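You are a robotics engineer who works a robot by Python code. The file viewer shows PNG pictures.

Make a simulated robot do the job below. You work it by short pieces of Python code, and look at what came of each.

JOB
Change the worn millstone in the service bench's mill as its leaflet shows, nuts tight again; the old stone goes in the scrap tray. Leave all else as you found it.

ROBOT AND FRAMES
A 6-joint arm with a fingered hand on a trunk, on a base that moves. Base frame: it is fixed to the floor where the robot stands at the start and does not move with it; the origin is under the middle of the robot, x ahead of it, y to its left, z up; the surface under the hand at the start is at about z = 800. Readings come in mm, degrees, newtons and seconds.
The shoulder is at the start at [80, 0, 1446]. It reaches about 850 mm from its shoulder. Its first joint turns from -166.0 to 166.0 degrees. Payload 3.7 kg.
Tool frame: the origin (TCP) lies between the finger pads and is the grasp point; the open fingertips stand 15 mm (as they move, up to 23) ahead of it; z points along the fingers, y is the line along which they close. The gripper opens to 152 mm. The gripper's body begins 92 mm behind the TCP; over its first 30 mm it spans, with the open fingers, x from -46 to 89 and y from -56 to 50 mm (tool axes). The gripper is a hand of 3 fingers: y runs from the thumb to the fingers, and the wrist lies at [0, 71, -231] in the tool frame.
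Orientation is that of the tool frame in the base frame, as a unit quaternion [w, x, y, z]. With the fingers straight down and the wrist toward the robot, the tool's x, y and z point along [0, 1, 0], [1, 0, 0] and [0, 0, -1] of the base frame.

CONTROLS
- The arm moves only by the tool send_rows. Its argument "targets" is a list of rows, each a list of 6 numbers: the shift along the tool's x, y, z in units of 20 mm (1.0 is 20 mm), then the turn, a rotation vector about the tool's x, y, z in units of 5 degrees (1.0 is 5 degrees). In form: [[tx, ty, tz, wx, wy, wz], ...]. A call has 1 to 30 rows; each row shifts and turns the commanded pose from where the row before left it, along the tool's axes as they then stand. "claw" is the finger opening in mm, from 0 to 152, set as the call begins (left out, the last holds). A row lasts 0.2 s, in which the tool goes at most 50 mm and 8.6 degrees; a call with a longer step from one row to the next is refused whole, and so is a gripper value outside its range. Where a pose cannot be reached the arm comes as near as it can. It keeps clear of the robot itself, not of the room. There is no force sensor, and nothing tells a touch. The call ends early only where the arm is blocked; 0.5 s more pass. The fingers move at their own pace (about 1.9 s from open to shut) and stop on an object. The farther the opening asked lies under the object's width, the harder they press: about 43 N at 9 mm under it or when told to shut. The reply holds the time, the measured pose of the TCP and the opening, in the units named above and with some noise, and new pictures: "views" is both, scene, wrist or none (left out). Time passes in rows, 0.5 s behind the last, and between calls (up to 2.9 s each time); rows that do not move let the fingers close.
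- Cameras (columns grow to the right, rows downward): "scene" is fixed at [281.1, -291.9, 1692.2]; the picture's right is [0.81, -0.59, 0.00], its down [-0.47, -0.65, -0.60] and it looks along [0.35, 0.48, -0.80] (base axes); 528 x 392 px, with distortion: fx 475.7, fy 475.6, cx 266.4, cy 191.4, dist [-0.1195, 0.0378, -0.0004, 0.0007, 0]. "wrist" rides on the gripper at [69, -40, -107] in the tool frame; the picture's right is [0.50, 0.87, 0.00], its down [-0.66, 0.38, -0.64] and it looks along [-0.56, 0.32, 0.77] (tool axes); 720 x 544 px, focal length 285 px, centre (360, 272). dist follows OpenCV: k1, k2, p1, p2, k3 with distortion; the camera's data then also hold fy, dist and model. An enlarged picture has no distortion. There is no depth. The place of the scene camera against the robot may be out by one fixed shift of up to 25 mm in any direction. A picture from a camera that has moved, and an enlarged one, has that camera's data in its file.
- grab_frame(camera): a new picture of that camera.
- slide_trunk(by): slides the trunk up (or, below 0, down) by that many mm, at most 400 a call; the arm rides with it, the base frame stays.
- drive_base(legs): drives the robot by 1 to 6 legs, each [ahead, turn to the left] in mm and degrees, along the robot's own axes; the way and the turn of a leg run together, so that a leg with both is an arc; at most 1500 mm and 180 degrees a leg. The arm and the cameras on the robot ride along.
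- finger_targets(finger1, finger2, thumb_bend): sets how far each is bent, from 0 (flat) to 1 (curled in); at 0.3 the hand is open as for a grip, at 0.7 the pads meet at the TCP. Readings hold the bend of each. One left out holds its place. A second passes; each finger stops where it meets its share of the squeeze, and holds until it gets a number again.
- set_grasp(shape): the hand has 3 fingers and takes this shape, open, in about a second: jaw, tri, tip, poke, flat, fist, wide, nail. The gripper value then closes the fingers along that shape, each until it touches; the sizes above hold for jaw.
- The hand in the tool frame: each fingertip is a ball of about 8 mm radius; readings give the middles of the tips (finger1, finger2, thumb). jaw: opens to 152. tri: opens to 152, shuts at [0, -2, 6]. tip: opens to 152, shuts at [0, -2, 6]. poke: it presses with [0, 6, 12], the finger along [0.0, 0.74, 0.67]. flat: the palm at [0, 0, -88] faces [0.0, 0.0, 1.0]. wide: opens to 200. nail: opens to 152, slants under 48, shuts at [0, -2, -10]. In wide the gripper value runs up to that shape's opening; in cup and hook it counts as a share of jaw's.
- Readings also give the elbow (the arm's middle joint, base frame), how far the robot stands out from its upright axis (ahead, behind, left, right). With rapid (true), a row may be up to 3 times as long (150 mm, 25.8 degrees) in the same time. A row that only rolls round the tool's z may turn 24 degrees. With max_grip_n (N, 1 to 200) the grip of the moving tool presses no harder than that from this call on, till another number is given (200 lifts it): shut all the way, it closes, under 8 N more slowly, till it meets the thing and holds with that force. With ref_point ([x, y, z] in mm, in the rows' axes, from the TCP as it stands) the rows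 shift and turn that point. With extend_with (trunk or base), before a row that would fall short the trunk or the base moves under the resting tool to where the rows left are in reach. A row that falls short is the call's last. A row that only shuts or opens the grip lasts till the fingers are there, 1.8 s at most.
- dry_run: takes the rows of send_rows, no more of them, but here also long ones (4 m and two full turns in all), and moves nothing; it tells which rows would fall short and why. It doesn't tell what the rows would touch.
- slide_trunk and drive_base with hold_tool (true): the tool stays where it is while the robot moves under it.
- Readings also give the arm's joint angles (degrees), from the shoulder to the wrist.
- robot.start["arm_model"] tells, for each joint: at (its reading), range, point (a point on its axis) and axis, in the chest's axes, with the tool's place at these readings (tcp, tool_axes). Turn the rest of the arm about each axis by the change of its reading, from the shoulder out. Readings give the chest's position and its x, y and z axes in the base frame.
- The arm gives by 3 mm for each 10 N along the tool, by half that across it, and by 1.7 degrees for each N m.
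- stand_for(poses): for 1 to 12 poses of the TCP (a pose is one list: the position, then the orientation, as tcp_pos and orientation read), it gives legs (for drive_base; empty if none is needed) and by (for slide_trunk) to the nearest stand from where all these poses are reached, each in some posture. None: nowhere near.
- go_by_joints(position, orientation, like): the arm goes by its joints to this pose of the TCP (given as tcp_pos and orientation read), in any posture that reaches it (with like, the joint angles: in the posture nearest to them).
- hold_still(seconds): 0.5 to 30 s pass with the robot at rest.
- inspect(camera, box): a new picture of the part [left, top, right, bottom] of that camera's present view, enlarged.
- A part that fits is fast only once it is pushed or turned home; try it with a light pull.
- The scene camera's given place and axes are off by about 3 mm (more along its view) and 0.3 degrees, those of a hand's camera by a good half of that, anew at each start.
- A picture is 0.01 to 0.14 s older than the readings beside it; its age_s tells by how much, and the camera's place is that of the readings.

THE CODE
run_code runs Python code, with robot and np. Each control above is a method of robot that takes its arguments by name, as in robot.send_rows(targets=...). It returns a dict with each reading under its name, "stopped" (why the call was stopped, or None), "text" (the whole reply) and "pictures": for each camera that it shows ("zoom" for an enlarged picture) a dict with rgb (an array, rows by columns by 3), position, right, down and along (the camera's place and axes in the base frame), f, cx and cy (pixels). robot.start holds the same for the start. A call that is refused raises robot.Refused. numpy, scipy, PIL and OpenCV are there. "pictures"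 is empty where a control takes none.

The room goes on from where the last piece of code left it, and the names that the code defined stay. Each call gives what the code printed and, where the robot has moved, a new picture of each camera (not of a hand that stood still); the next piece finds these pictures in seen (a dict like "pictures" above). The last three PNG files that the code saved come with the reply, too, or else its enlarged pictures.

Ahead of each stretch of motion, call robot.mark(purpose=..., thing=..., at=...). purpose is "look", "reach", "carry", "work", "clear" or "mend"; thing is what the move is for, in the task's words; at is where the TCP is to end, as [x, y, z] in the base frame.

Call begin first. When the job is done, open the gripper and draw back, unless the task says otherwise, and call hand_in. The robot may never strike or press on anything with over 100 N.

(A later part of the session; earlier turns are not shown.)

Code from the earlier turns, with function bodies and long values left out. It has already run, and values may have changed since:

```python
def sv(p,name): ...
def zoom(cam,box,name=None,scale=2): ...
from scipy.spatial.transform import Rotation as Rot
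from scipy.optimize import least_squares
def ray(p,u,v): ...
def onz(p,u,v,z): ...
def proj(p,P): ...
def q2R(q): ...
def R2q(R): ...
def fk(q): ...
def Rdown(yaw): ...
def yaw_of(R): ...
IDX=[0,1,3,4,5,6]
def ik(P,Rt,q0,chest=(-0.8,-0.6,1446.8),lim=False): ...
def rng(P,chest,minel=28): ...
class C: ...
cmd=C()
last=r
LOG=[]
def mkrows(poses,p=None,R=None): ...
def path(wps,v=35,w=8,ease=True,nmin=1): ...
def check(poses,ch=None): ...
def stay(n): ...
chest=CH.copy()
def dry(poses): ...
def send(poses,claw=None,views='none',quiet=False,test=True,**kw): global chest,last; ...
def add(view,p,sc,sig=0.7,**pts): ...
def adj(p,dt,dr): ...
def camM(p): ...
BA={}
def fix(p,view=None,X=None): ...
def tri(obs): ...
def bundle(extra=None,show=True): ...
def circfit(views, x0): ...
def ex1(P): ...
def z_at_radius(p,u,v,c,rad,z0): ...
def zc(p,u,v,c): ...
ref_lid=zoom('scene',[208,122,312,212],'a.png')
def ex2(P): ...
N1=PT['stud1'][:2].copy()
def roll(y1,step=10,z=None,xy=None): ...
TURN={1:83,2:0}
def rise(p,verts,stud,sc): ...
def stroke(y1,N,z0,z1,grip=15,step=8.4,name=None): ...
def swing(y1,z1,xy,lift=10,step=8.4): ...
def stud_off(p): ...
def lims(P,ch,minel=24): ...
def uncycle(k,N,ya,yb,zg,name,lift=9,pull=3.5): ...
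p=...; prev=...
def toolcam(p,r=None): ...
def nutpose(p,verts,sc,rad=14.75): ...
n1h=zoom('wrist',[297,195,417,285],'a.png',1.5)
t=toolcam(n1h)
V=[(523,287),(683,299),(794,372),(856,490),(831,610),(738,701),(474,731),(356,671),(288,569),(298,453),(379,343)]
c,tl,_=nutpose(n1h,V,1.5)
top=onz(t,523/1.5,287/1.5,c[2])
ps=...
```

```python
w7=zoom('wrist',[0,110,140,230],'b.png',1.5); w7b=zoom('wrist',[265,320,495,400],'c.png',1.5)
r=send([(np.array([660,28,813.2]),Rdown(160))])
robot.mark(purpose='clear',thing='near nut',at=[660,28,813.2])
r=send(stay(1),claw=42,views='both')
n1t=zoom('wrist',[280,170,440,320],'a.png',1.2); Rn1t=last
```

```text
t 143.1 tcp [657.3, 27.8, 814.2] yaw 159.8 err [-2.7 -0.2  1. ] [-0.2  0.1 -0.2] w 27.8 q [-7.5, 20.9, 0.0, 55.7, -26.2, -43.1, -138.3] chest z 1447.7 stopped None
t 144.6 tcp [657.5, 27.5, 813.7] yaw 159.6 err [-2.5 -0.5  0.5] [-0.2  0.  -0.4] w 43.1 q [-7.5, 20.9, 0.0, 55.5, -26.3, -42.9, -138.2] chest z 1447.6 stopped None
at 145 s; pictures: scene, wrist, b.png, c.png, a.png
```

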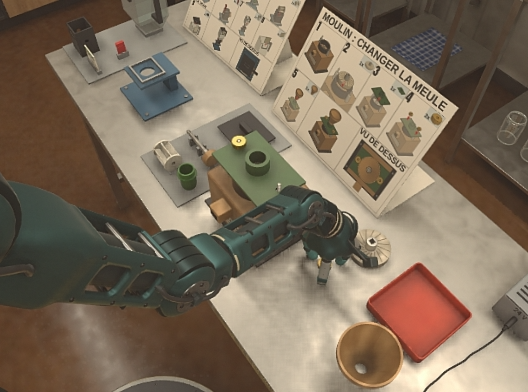

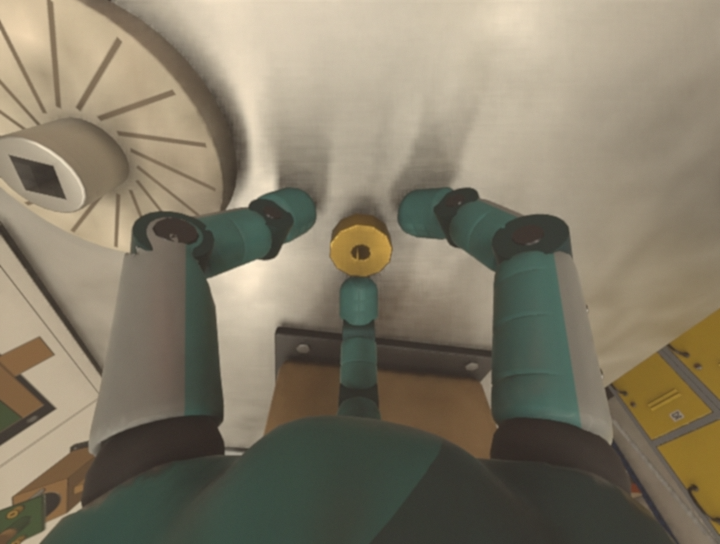

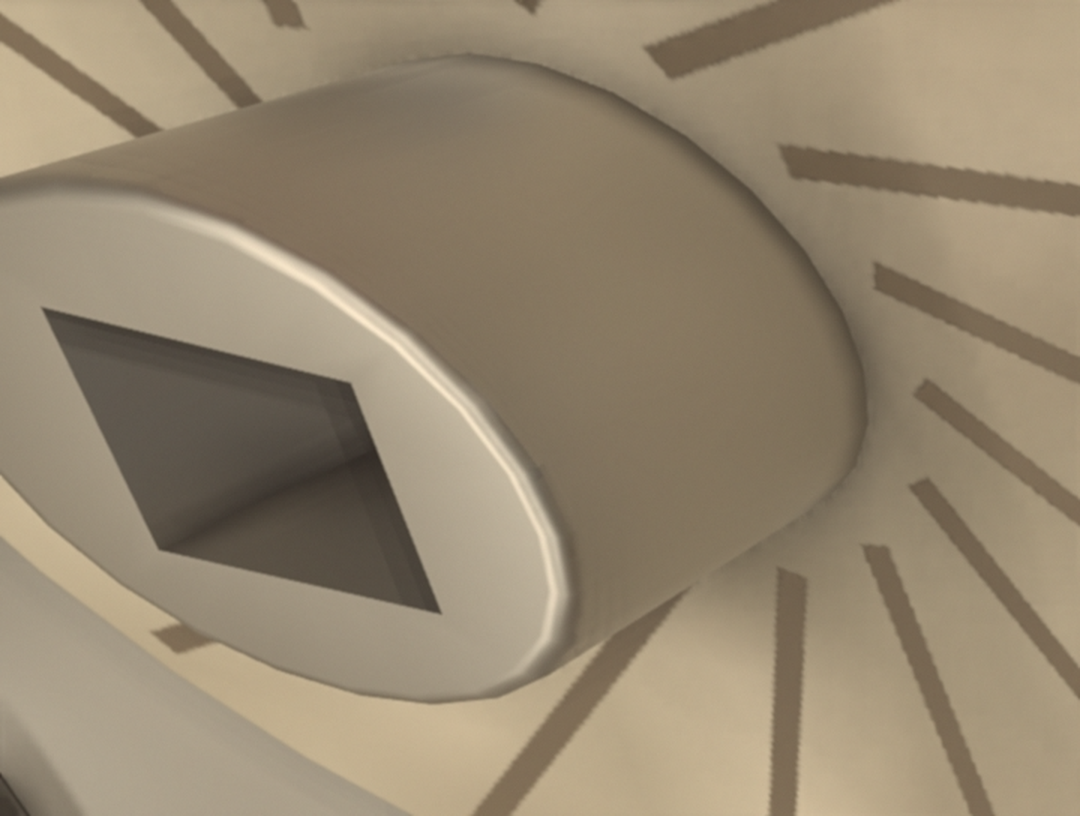

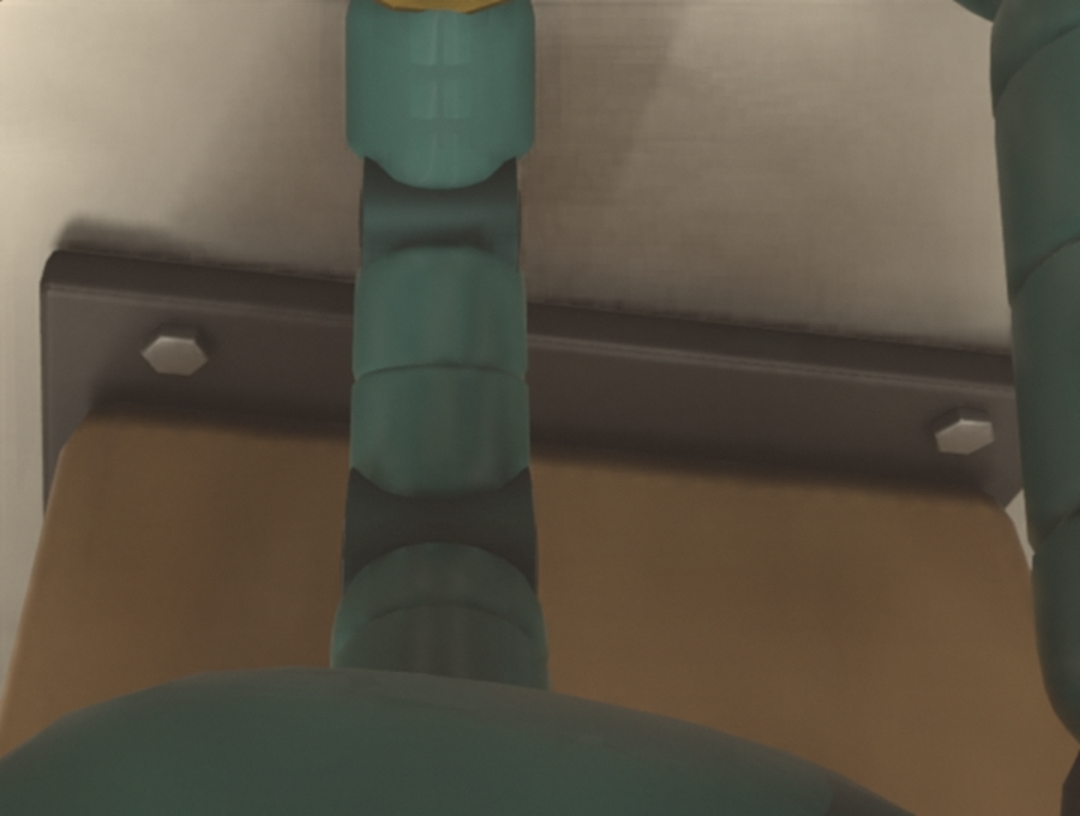

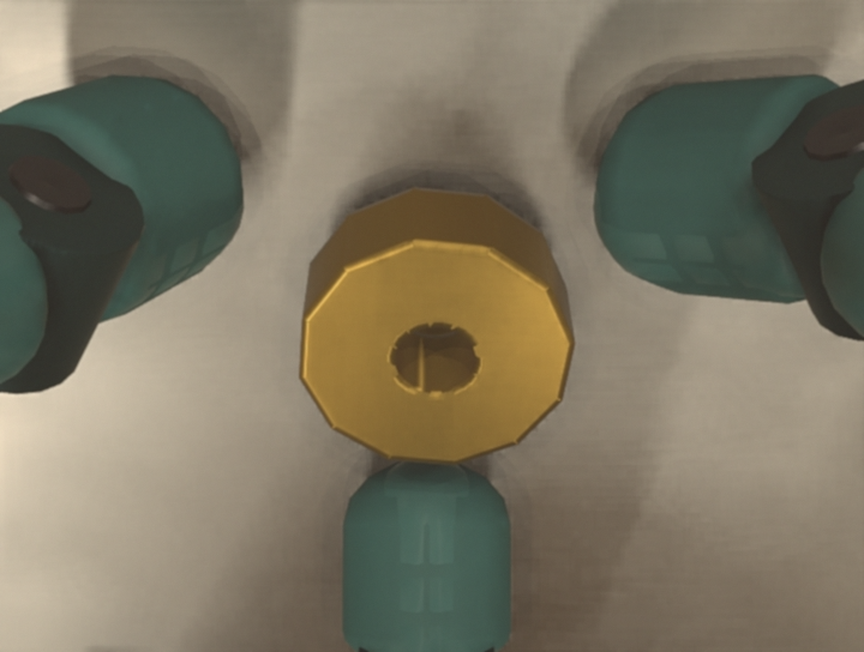

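```python
add('w7',w7,1.5,2.0,sq2=(42,307),sq3=(351,382),sq4=(442,614),sq1=(159,549))
add('w7',w7b,1.5,1.2,boltA=(175,356),boltB=(964,437))
PT=bundle(ex2); print(BA['w7'])
NUT1_OFF=(cmd.p.copy(),160,np.array(Rn1t['tcp_pos']))
N1=PT['stud1'][:2].copy(); N2=PT['stud2'][:2].copy()
ps=path([(660,28,845,160),(655,36,950,152),(640,100,1030,138),(626,225,1036,118),(*N2,1016,109)],v=38)
for o in check(ps): print(o)
robot.mark(purpose='reach',thing='far nut',at=[*N2,1016])
r=send(ps,claw=39,views='both')
w8=zoom('wrist',[280,170,440,320],'a.png',1.5)
zoom('scene',[200,100,290,175],'b.png')
```

```text
cost 14.7 S [-1.086 15.813 -2.788 -0.13  -0.192 -0.022] M [-0.271  0.999  0.637 -0.135  0.163 -0.042]
boltA [682.1 117.8 808.6] [0.9 0.8 2.1]
boltB [562.  118.9 808.6] [0.8 0.7 2.1]
lidA [676.  129.2 971.6] [0.8 0.7 2. ]
lidB [567.4 130.3 971.6] [0.7 0.6 2. ]
lidD [678.3 297.1 971.7] [1.1 1.2 2. ]
sq1 [767.7   5.9 837.9] [1.  0.8 2. ]
sq2 [766.5  -5.  837.9] [1.  0.8 2. ]
sq3 [755.5  -3.7 837.9] [0.9 0.8 2. ]
sq4 [756.6   7.2 838. ] [0.9 0.8 2. ]
stud1 [621.8 145.4 987.9] [0.8 0.7 2. ]
stud2 [623.4 281.8 987.9] [1.  1.1 2. ]
[-1.024  0.131 -0.693 -0.03   0.075  0.139]
(array([660.,  28., 835.]), 160, array([  -7.,   20.,   62.,  -24.,  -47., -142.]), np.float64(0.0), True)
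(array([660.,  29., 871.]), 159, array([  -8.,   18.,   72.,  -22.,  -56., -145.]), np.float64(0.0), True)
(array([658.,  31., 907.]), 157, array([  -8.,   18.,   80.,  -22.,  -65., -145.]), np.float64(0.0), True)
(array([656.,  35., 943.]), 153, array([ -10.,   19.,   87.,  -24.,  -73., -143.]), np.float64(0.0), True)
(array([652.,  45., 977.]), 149, array([ -12.,   20.,   92.,  -26.,  -82., -141.]), np.float64(0.0), True)
(array([ 647.,   65., 1006.]), 145, array([ -15.,   22.,   96.,  -30.,  -90., -137.]), np.float64(0.0), True)
(array([ 641.,   93., 1028.]), 139, array([ -19.,   25.,   96.,  -34.,  -97., -132.]), np.float64(0.0), True)
(array([ 636.,  128., 1033.]), 133, array([ -25.,   28.,   93.,  -39., -102., -123.]), np.float64(0.0), True)
(array([ 631.,  164., 1035.]), 127, array([ -29.,   31.,   88.,  -42., -106., -115.]), np.float64(0.0), True)
(array([ 628.,  199., 1036.]), 122, array([ -33.,   35.,   81.,  -43., -110., -106.]), np.float64(0.0), True)
(array([ 625.,  235., 1035.]), 116, array([ -37.,   39.,   72.,  -43., -112.,  -96.]), np.float64(0.0), True)
(array([ 624.,  269., 1022.]), 111, array([ -40.,   44.,   59.,  -41., -112.,  -84.]), np.float64(0.0), True)
(array([ 623.,  282., 1016.]), 109, array([ -41.,   46.,   53.,  -40., -111.,  -79.]), np.float64(0.0), True)
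t 147.7 tcp [624.2, 281.9, 1014.2] yaw 108.9 err [ 0.8  0.1 -1.8] [-0.2  0.2 -0.1] w 39.6 q [-40.8, 46.7, 0.0, 52.4, -39.7, -111.2, -78.9] chest z 1447.6 stopped None
at 148 s; pictures: scene, wrist, a.png, b.png
```

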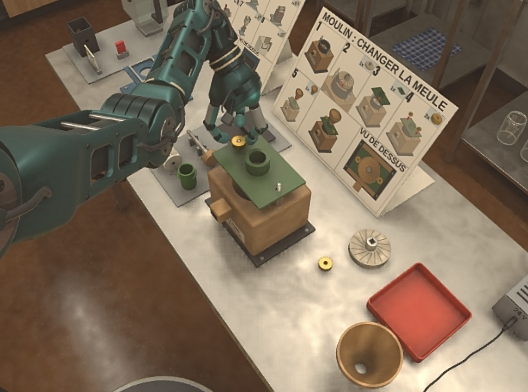

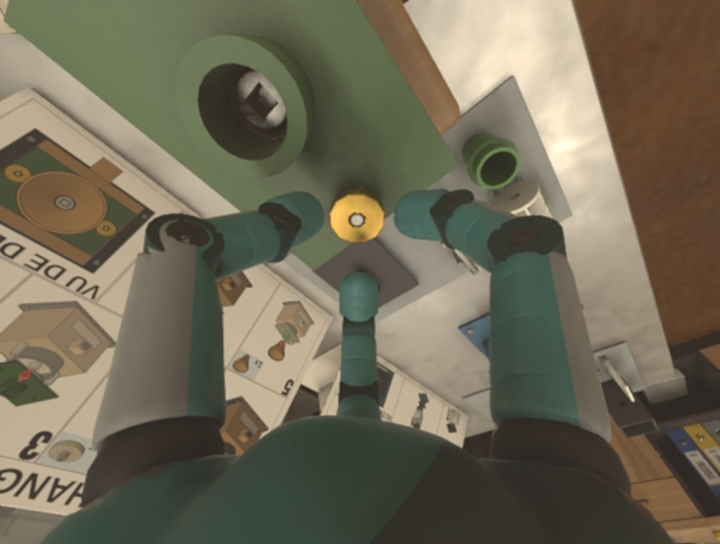

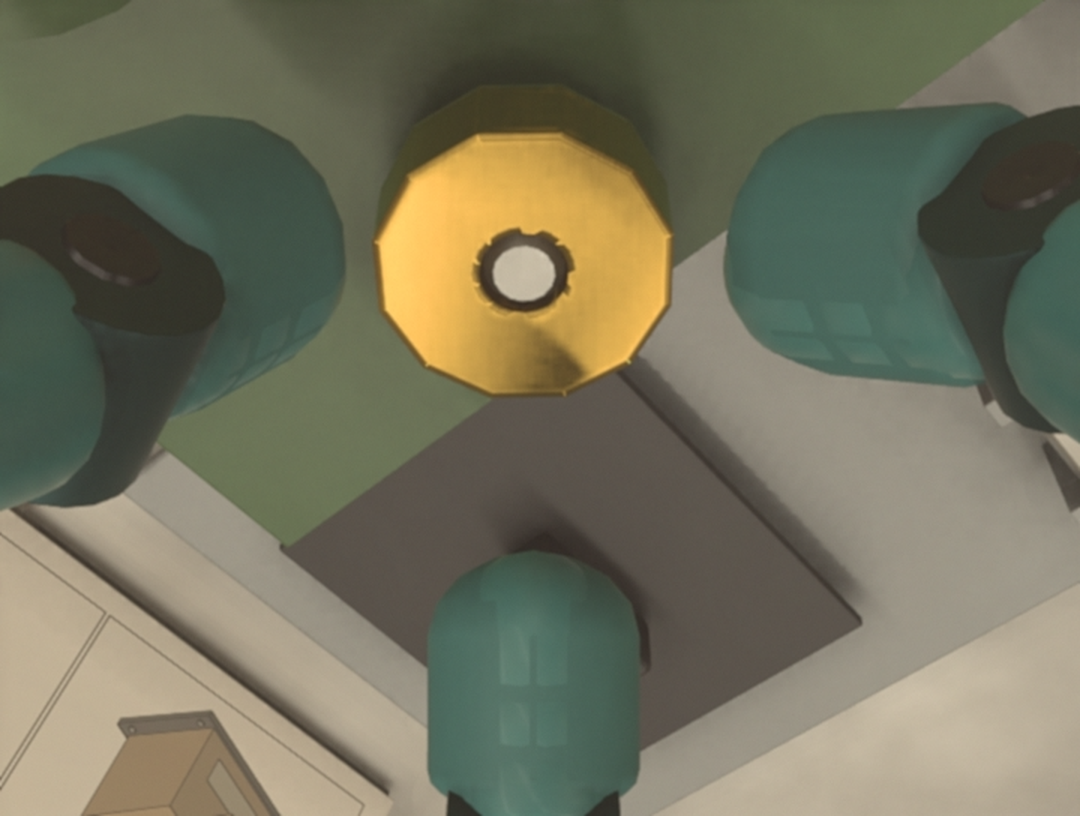

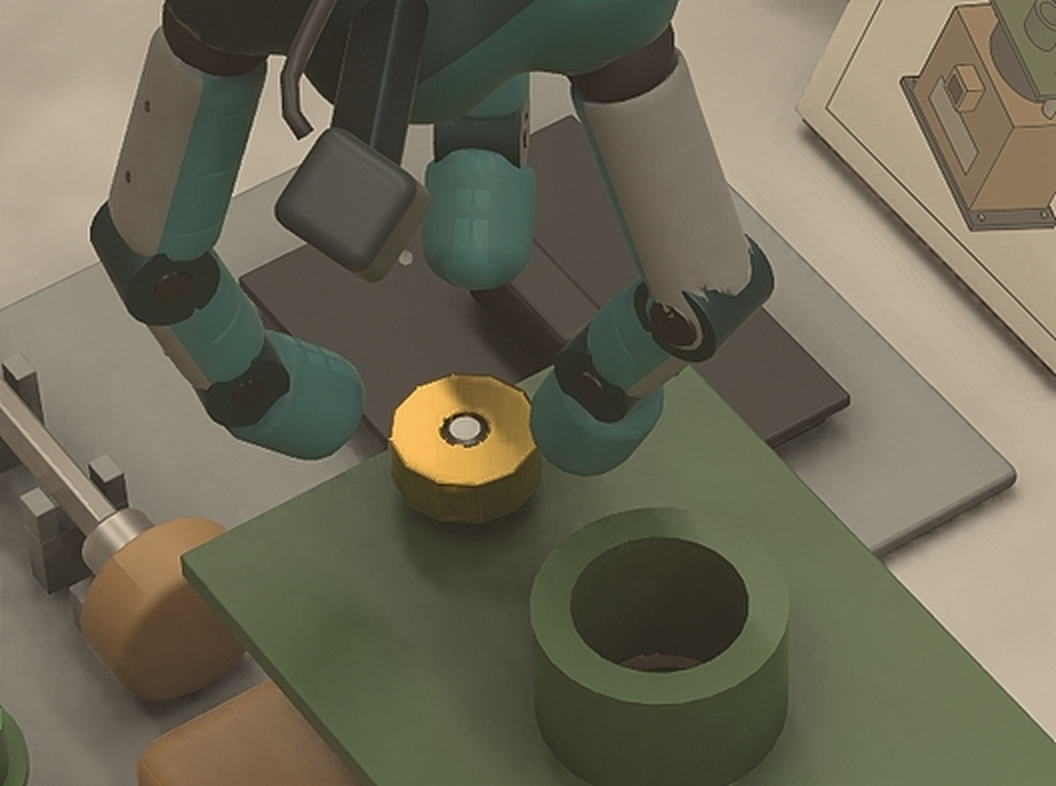

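```python
add('w8',w8,1.5,1.5,stud2=(524,273))
PT=bundle(ex2,show=False); N2=PT['stud2'][:2].copy(); print(PT['stud2'],PT['stud1'],BA['w8'])
wsq=zoom('wrist',[205,45,325,150],'c.png',1.2)
cmd.p=cmd.p+[0.3,0,-1.0]
robot.mark(purpose='reach',thing='far nut',at=[*N2,990.5])
r=send(path([(*N2,990.5,107)],v=10,w=5))
g0=zoom('wrist',[297,195,417,285],'a.png',1.2)
robot.mark(purpose='work',thing='far nut (unscrew)',at=[*N2,991])
r=send(stay(1)+roll(192,step=8.2,z=991.5),claw=15,max_grip_n=35); TURN[2]+=85; print(r['fingertips'])
g1=zoom('wrist',[297,195,417,285],'b.png',1.2); print(stud_off(g0),stud_off(g1))
```

```text
[623.239 281.942 987.851] [621.711 145.508 987.864] [ 0.32  -0.066  0.094 -0.002 -0.023 -0.01 ]
t 148.7 tcp [623.7, 282.0, 989.1] yaw 106.9 err [ 0.5  0.1 -1.4] [-0.3  0.2 -0.1] w 39.6 q [-40.7, 47.4, 0.0, 45.5, -38.1, -107.5, -73.5] chest z 1447.2 stopped None
t 152.1 tcp [622.6, 282.8, 988.7] yaw -168.2 err [-0.6  0.9 -2.8] [-0.3 -0.  -0.2] w 27.8 q [-36.9, 27.7, 0.0, 82.8, -16.7, -74.0, -155.7] chest z 1446.4 stopped None
[[17.4, 9.4, 5.8], [-15.9, 9.2, 3.9], [0.0, -19.8, 4.9]]
(array([359.1, 312.1]), array([0. , 2.9]), 3904) (array([381.8, 329.5]), array([0.6, 0.8]), 3996)
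at 152 s; pictures: scene, wrist, c.png, a.png, b.png
```

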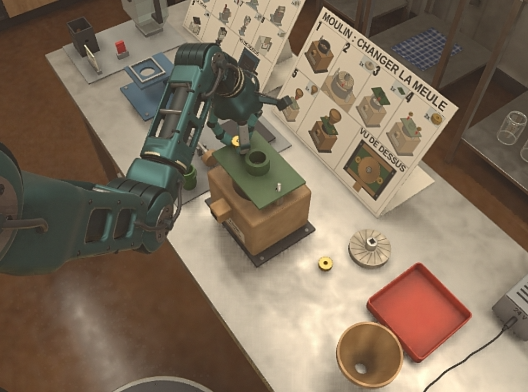

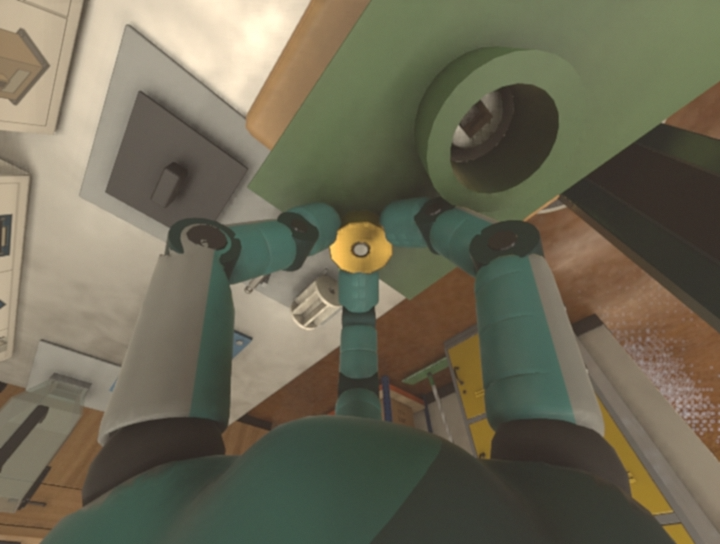

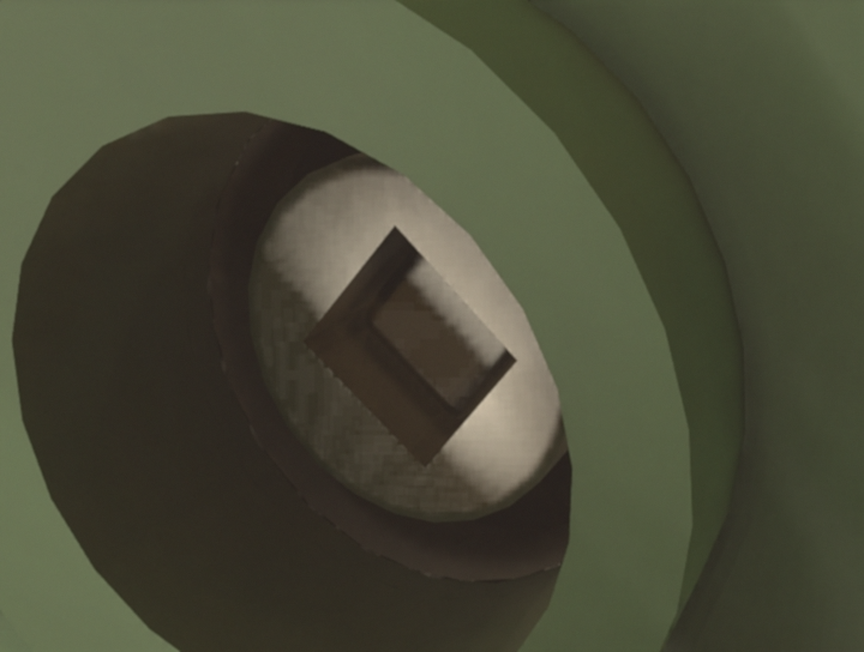

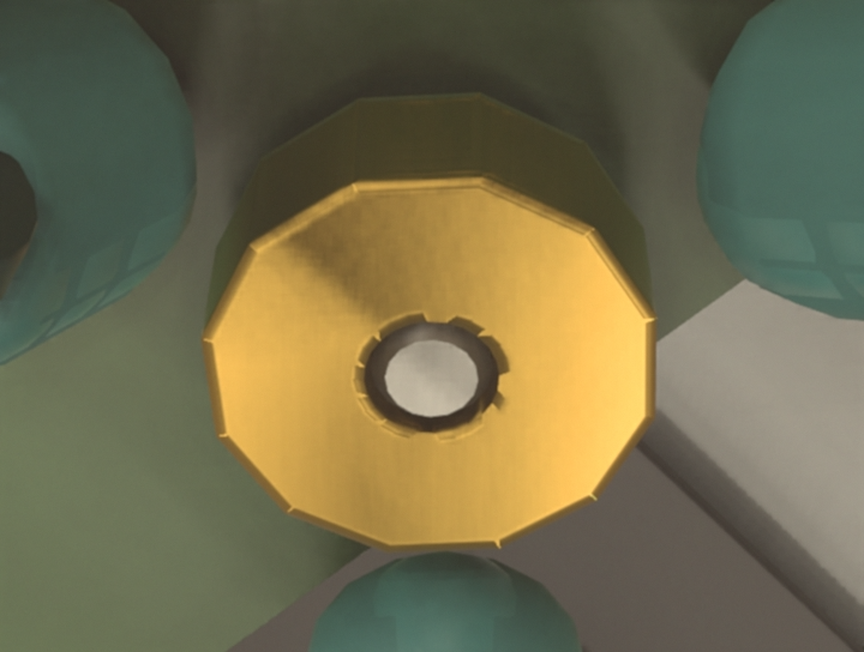

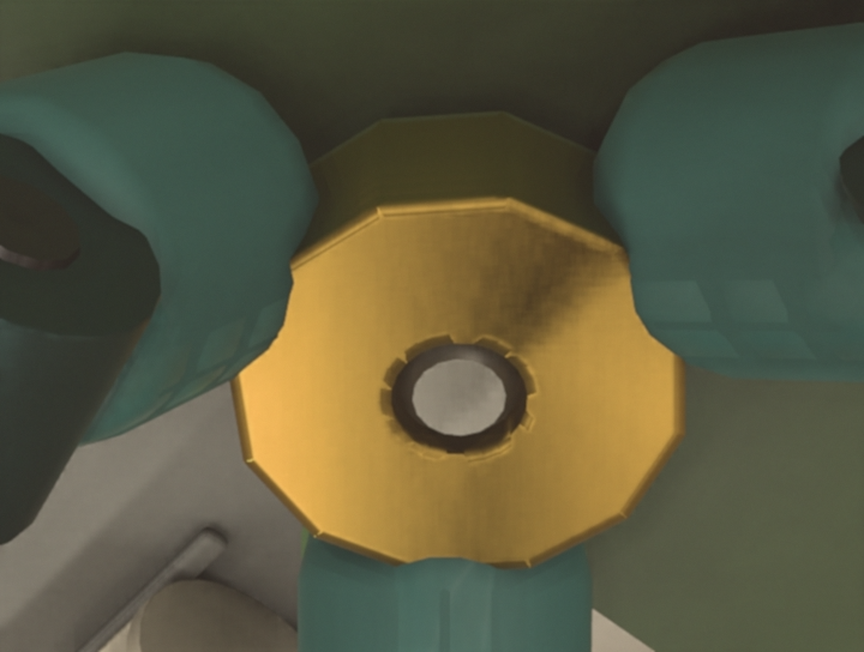

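```python
for i in range(7):
    zg=991+TURN[2]/360
    p,so=uncycle(2,N2,106-0.3*i,193+0.4*i,zg,'abc'[i%3]+'.png',lift=6,pull=1.5)
    if so is None or so[1] is None or abs(-so[1][1]+2.9-TURN[2]*0.024)>5: print('check'); break
```

```text
turned 172.0 free err [ 1.  -0.7 -1.4] end err [-0.7  0.3 -1.8] z 990.9 w 27.3 (array([376.7, 316.6]), array([ 0.3, -1.3]), 3811)
turned 259.7 free err [ 0.9 -0.1  0.9] end err [-0.8 -0.2 -1.3] z 991.7 w 28.0 (array([369.9, 314.1]), array([-0.4, -3.3]), 3753)
turned 348.1 free err [-0.3  1.4  1.1] end err [-2.1 -0.6 -0. ] z 993.2 w 28.6 (array([361.5, 307.2]), array([-0.3, -4.8]), 3736)
turned 437.20000000000005 free err [-1.   1.   0.3] end err [-0.2 -1.9 -1.7] z 991.8 w 24.9 (array([364.1, 313.3]), array([ 0.5, -7. ]), 3709)
turned 527.0 free err [-0.5 -0.6 -0.1] end err [-0.9 -0.7 -1.4] z 992.3 w 27.8 (array([360.2, 322. ]), array([ 0.3, -9.6]), 3692)
turned 617.5 free err [0.3 1.4 0.3] end err [-1.9 -0.  -0.9] z 993.1 w 29.6 (array([364.9, 311.5]), array([ -0.4, -12. ]), 3717)
turned 708.7 free err [-0.4  0.9  0.4] end err [-0.8  0.2 -1.9] z 992.3 w 22.2 (array([363.8, 316.2]), array([ -0.1, -13.4]), 3674)
at 203 s; pictures: scene, wrist, b.png, c.png, a.png
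```

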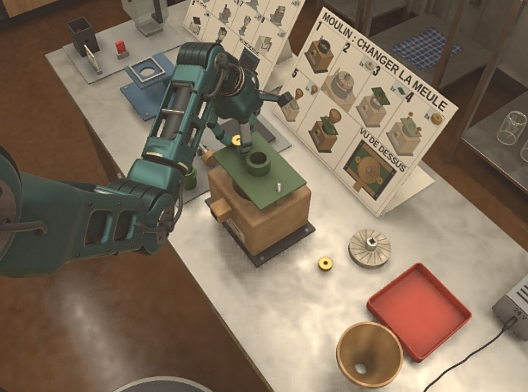

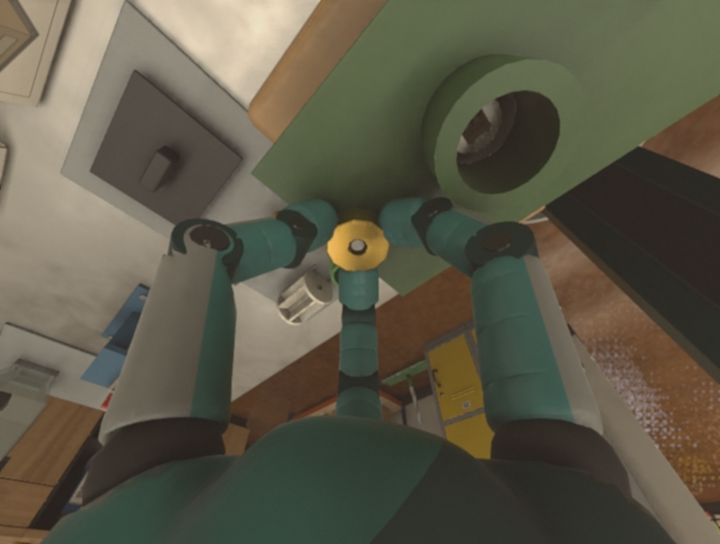

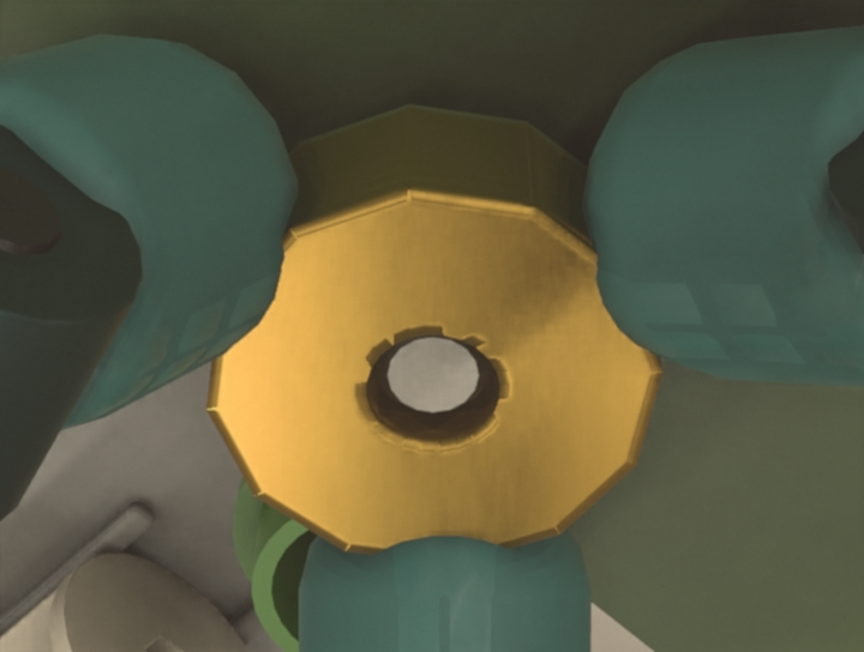

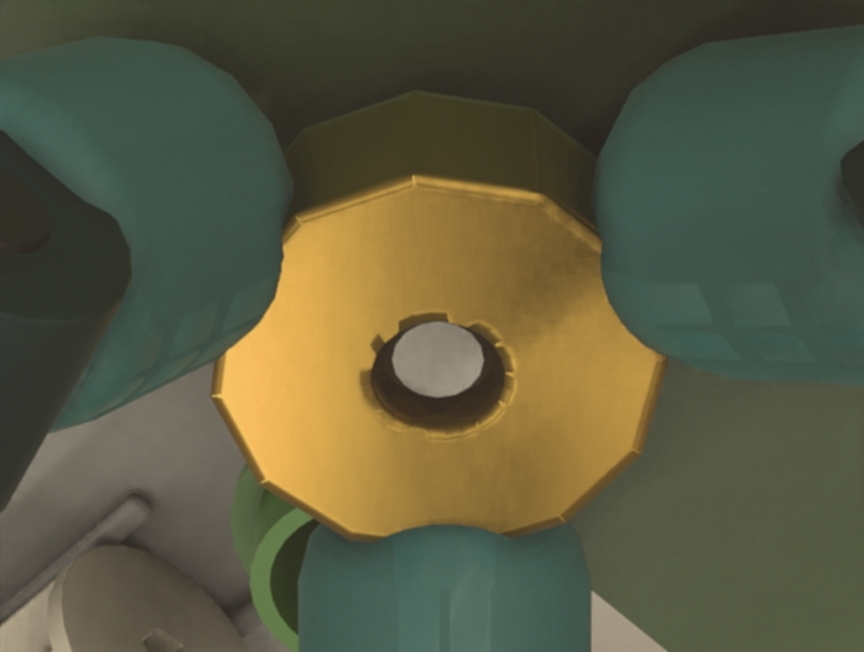

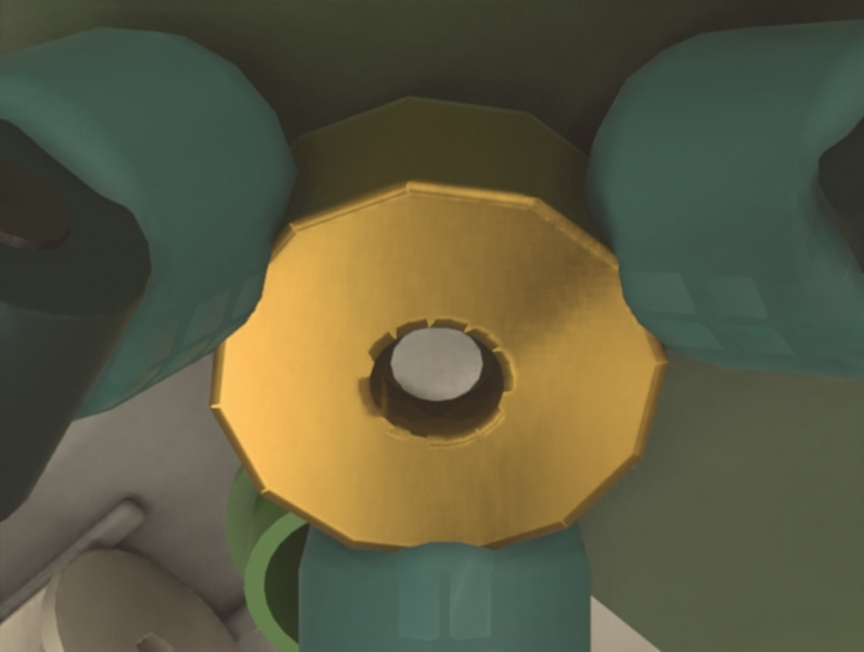

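```python
prev=3674
for i in range(8):
    zg=991+TURN[2]/360
    p,so=uncycle(2,N2,103.5-0.25*i,196+0.25*i,zg,'abc'[i%3]+'.png',lift=6,pull=1.5 if TURN[2]<1250 else 3.5)
    if so is None or so[1] is None or so[1][1]>0 or so[2]<prev-700: print('free?'); break
    prev=so[2]
```

```text
turned 801.2 free err [ 1.5 -0.5 -0.2] end err [ 0.3 -0.2 -1.1] z 993.4 w 27.8 (array([370.5, 325.5]), array([  0.5, -15. ]), 3470)
turned 894.2 free err [ 1.   0.1 -1.5] end err [-1.4  0.3 -2.4] z 992.3 w 27.4 (array([368.1, 320.8]), array([  0.4, -17.3]), 3341)
turned 987.7 free err [1.3 0.1 0.9] end err [-0.1 -0.4 -1.2] z 993.8 w 29.4 (array([366.7, 323. ]), array([  0.3, -18.6]), 3124)
turned 1081.7 free err [-0.   0.1  0.7] end err [-0.6 -0.2 -1.8] z 993.4 w 27.5 (array([369.8, 319.1]), array([  1.2, -19.9]), 2863)
turned 1176.2 free err [-0.3 -0.5 -0.9] end err [-0.6 -0.4 -2.4] z 993.1 w 25.1 (array([375.9, 331.6]), array([  2.3, -20.5]), 2619)
turned 1271.2 free err [-0.3  0.6 -0.2] end err [ 0.4 -0.3 -2.5] z 993.3 w 30.1 (array([376.6, 327.6]), array([  2. , -21.5]), 2443)
turned 1366.7 free err [-0.6 -0.4 -0.5] end err [ 1.  -0.4 -3.2] z 994.8 w 29.2 (array([380.8, 321.9]), array([  2.3, -22.4]), 2242)
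turned 1462.7 free err [ 0.6 -0.4 -0.5] end err [-0.2 -1.1 -0.8] z 997.5 w 29.9 (array([372.8, 343.7]), array([-6.8, 30.3]), 532)
free?
at 263 s; pictures: scene, wrist, c.png, a.png, b.png
```

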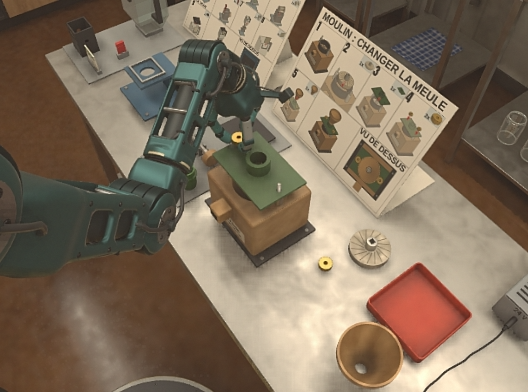

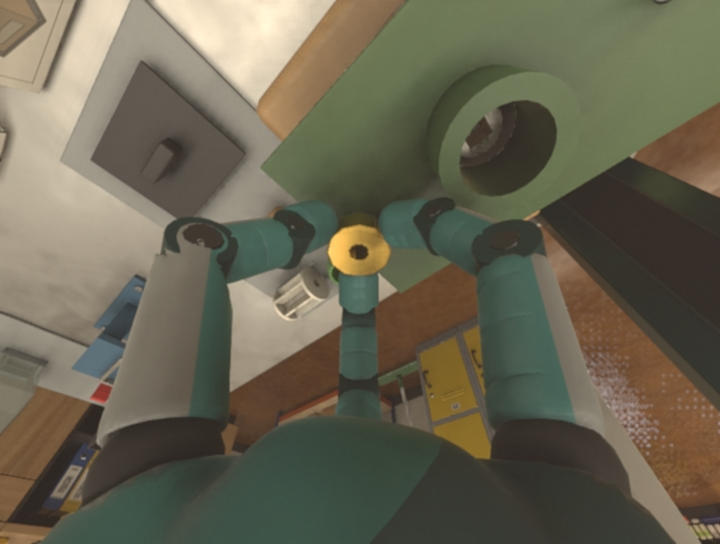

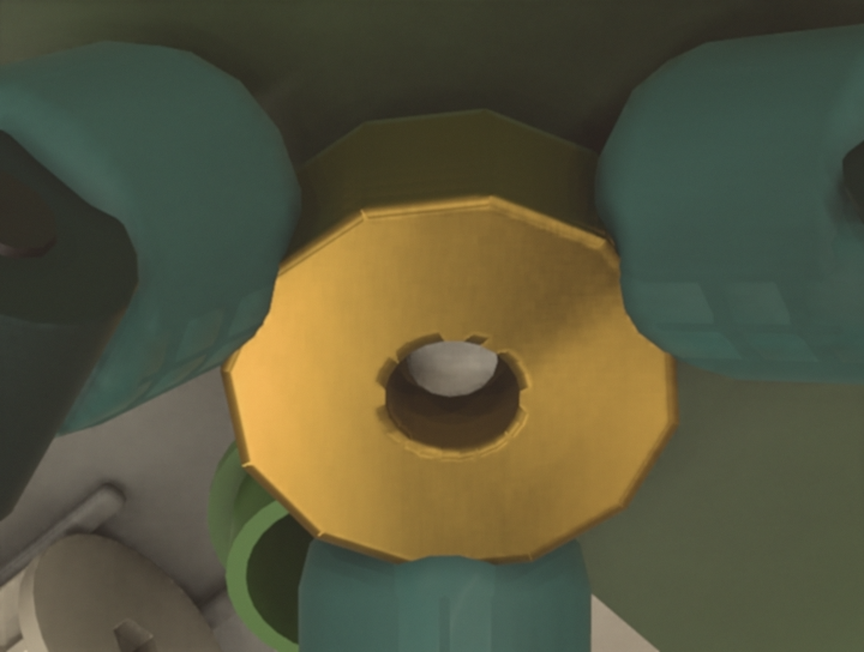

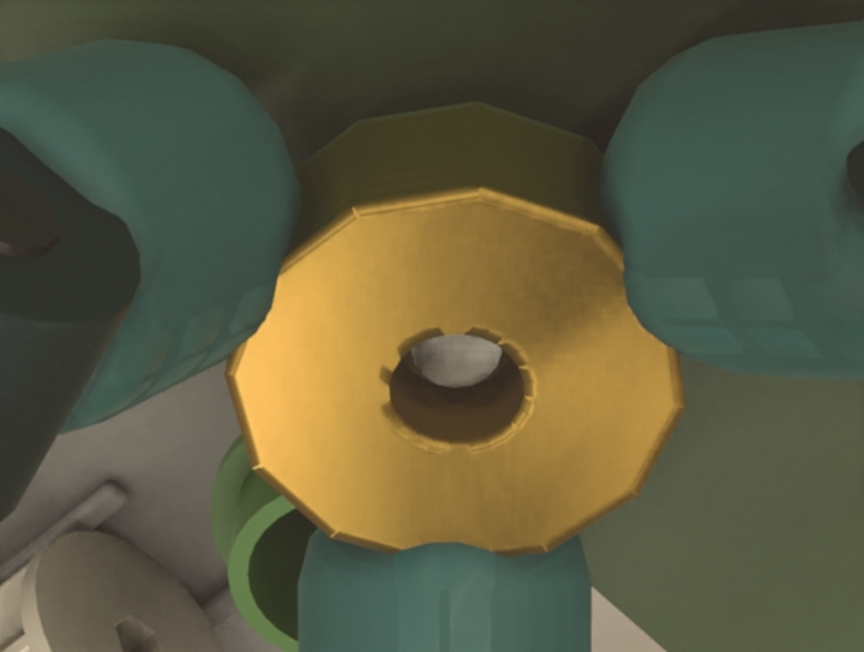

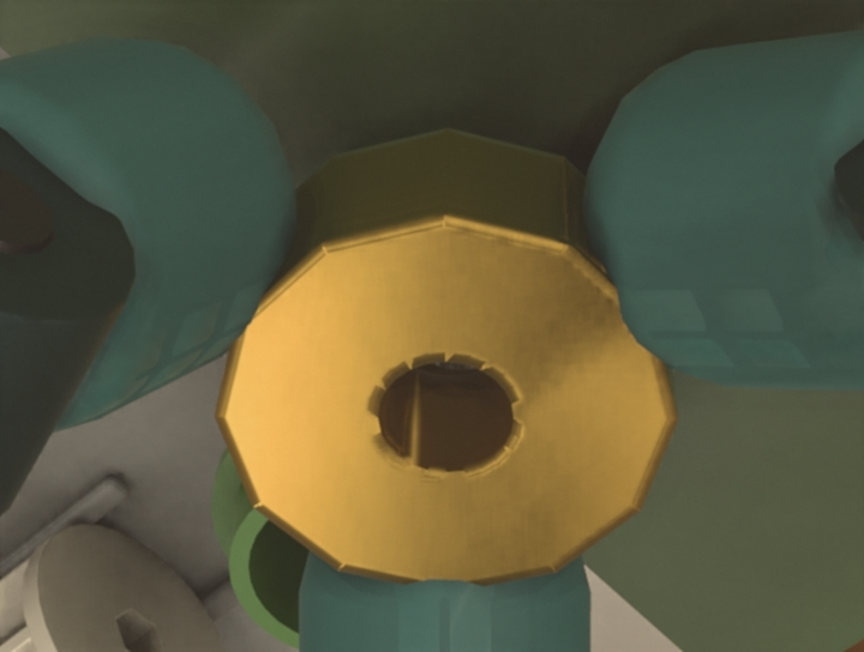

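```python
ps=[(np.array([*N2,z]),cmd.R.copy()) for z in (1003,1011,1020)]
c0=(cmd.p.copy(),cmd.R.copy()); cmd.p=ps[-1][0]
ps+=path([(622,255,1036,193),(612,110,1032,172),(602,40,975,160),(600,28,880,156),(600,28,828,156)],v=36)+[(np.array([600,28,z]),Rdown(156)) for z in (820,815.5,813.3)]
cmd.p,cmd.R=c0
print([o[2][5] for o in check(ps)])
robot.mark(purpose='carry',thing='far nut',at=[600,28,813.3])
r=send(ps,views='both')
zoom('wrist',[280,170,440,320],'a.png',1.2)
```

```text
[np.float64(-163.0), np.float64(-163.0), np.float64(-164.0), np.float64(-163.0), np.float64(-161.0), np.float64(-160.0), np.float64(-160.0), np.float64(-159.0), np.float64(-158.0), np.float64(-156.0), np.float64(-153.0), np.float64(-149.0), np.float64(-146.0), np.float64(-142.0), np.float64(-138.0), np.float64(-137.0), np.float64(-136.0), np.float64(-135.0), np.float64(-135.0)]
t 267.6 tcp [599.3, 27.2, 816.3] yaw 155.8 err [-0.7 -0.8  3. ] [-0.2  0.1 -0.2] w 30.0 q [-9.6, 9.3, 0.0, 72.8, -27.7, -51.0, -134.6] chest z 1447.4 stopped None
at 268 s; pictures: scene, wrist, a.png
```

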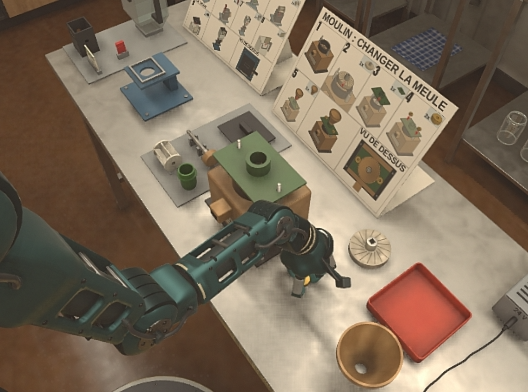

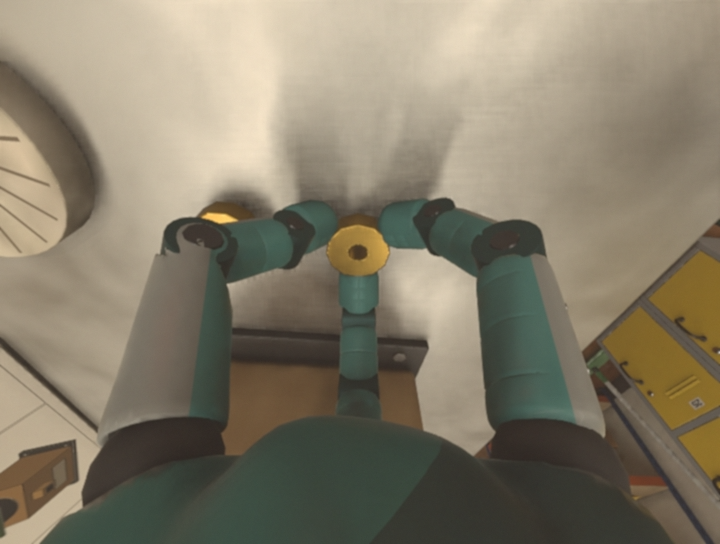

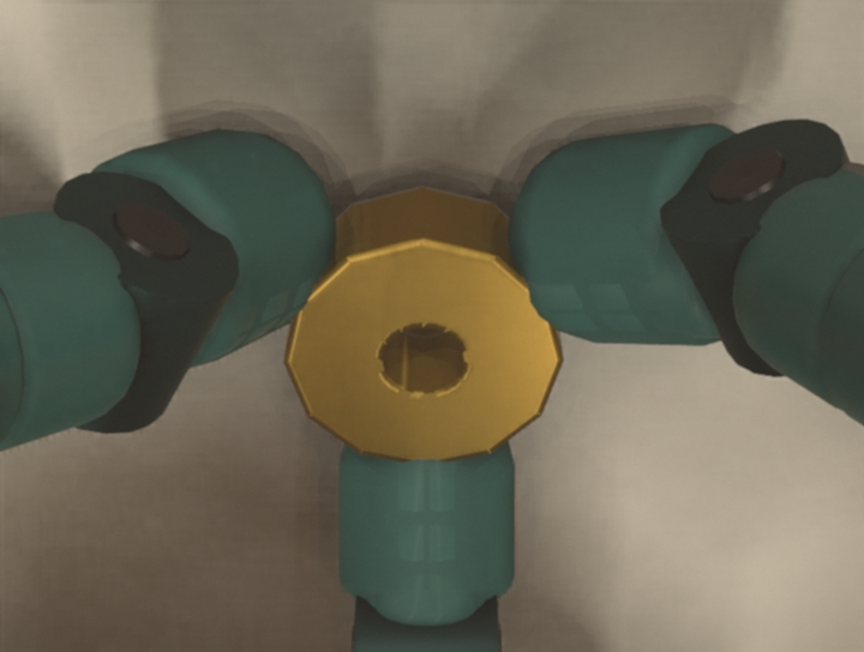

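```python
robot.mark(purpose='clear',thing='far nut',at=[600,28,813.3])
r=send(stay(1),claw=42,views='wrist')
n2t=zoom('wrist',[280,170,440,320],'a.png',1.2); NUT2_OFF=(cmd.p.copy(),156,np.array(r['tcp_pos']))
sl=zoom('scene',[208,122,312,212],'b.png')
```

```text
t 269.1 tcp [598.9, 27.2, 816.3] yaw 155.8 err [-1.1 -0.8  3. ] [-0.2  0.1 -0.2] w 44.8 q [-9.6, 9.3, 0.0, 73.0, -27.7, -51.0, -134.7] chest z 1447.3 stopped None
at 269 s; pictures: scene, wrist, a.png, b.png
```

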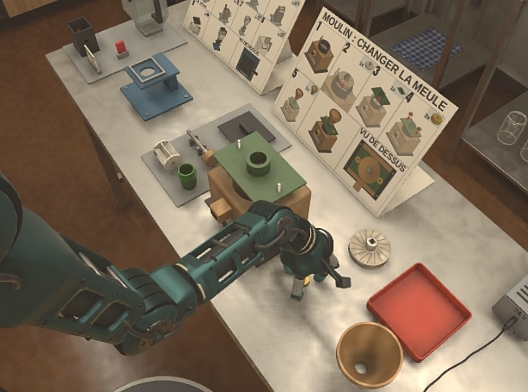

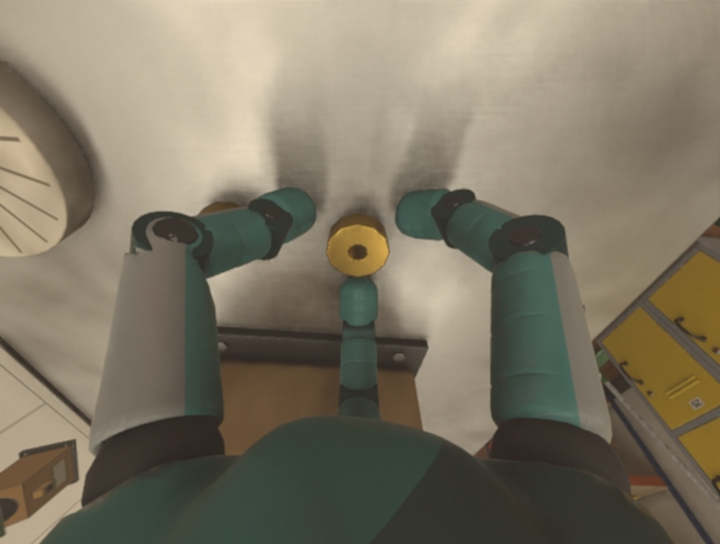

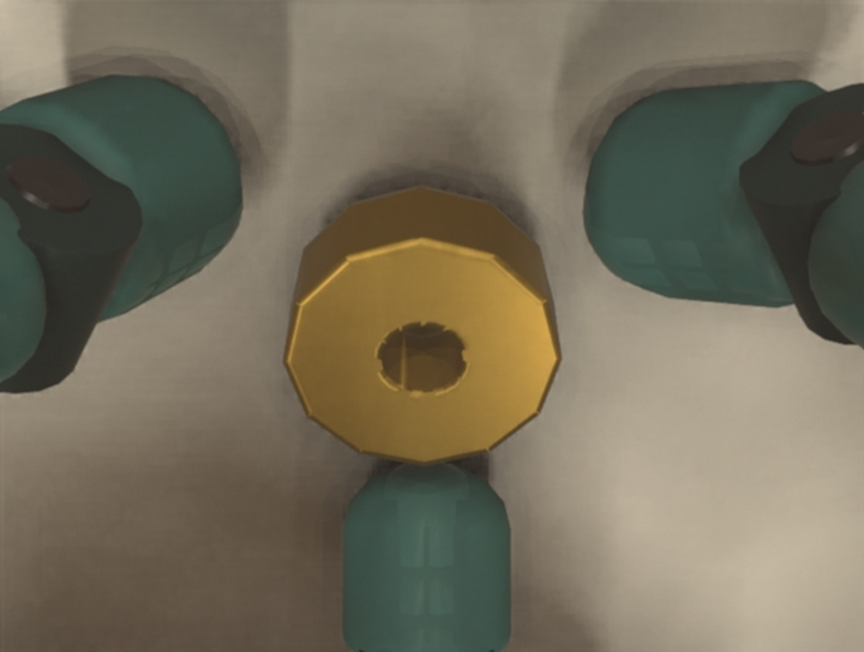

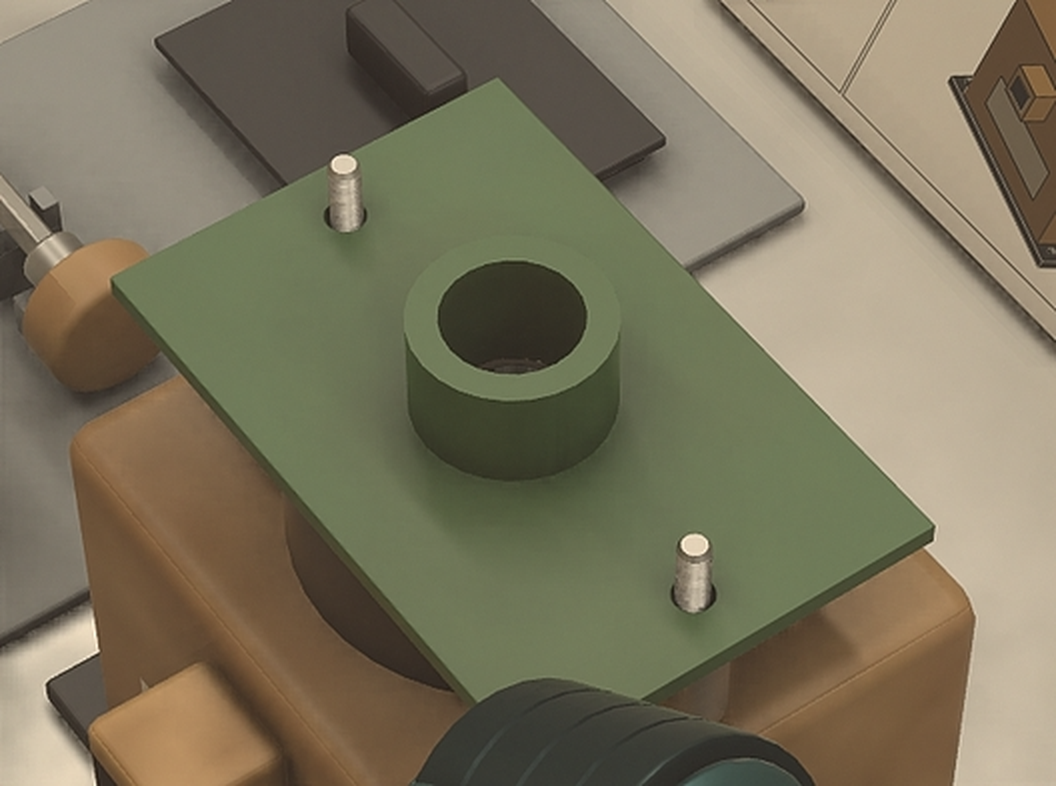

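```python
F=fix(sl); F0=fix(ref_lid); LZ=PT['lidA'][2]
MC=(N1+N2)/2; print('mid of studs',MC)
c0=zc(F0,513/2,312/2,MC); print('collar top at start',c0); CZ=c0[0][2]
cc=onz(F,512/2,317/2,CZ); print('collar now',cc)
print('corners now',[onz(F,u/2,v/2,LZ) for u,v in [(934,528),(111,278),(498,78)]])
for y in (140,150,160): print(y,[ik(np.array(P),Rdown(y),np.array([-10,15,0,90,-20,-70,-150.]),chest)[0][IDX].round() for P in [(505,-10,840),(505,-10,1030),(*MC,1035)]])
LG=cc[:2].copy()
ps=path([(600,28,845,156),(602,36,950,154),(610,100,1028,151),(620,190,1034,150),(*LG,1012,150),(*LG,994,150)],v=36)
robot.mark(purpose='reach',thing='lid',at=[*LG,994])
r=send(ps,claw=64,views='both')
wl0=zoom('wrist',[250,80,470,330],'a.png',1.5); Rl0=last
```

```text
mid of studs [622.516 213.682]
collar top at start (array([622.8, 213.5, 999.6]), np.float64(0.3))
collar now [621.753 212.477 999.6  ]
corners now [array([675.141, 127.892, 971.557]), array([567.746, 296.342, 971.557]), array([676.959, 295.8  , 971.557])]
140 [array([  -8.,   -6.,   97.,  -32.,  -65., -125.]), array([  -8.,    2.,  132.,  -29., -102., -146.]), array([ -35.,   31.,   87.,  -39., -102., -119.])]
150 [array([  -6.,   -8.,   98.,  -26.,  -59., -137.]), array([  -6.,    0.,  133.,  -22.,  -98., -155.]), array([ -34.,   30.,   90.,  -36.,  -98., -128.])]
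160 [array([  -3.,   -9.,   99.,  -18.,  -54., -151.]), array([  -3.,   -1.,  134.,  -15.,  -96., -163.]), array([ -33.,   28.,   93.,  -31.,  -94., -136.])]
t 272.0 tcp [621.9, 211.7, 992.8] yaw 149.9 err [ 0.1 -0.8 -1.2] [-0.2  0.1 -0.1] w 65.3 q [-34.2, 26.9, 0.0, 84.9, -35.5, -91.7, -123.4] chest z 1447.3 stopped None
at 272 s; pictures: scene, wrist, a.png
```

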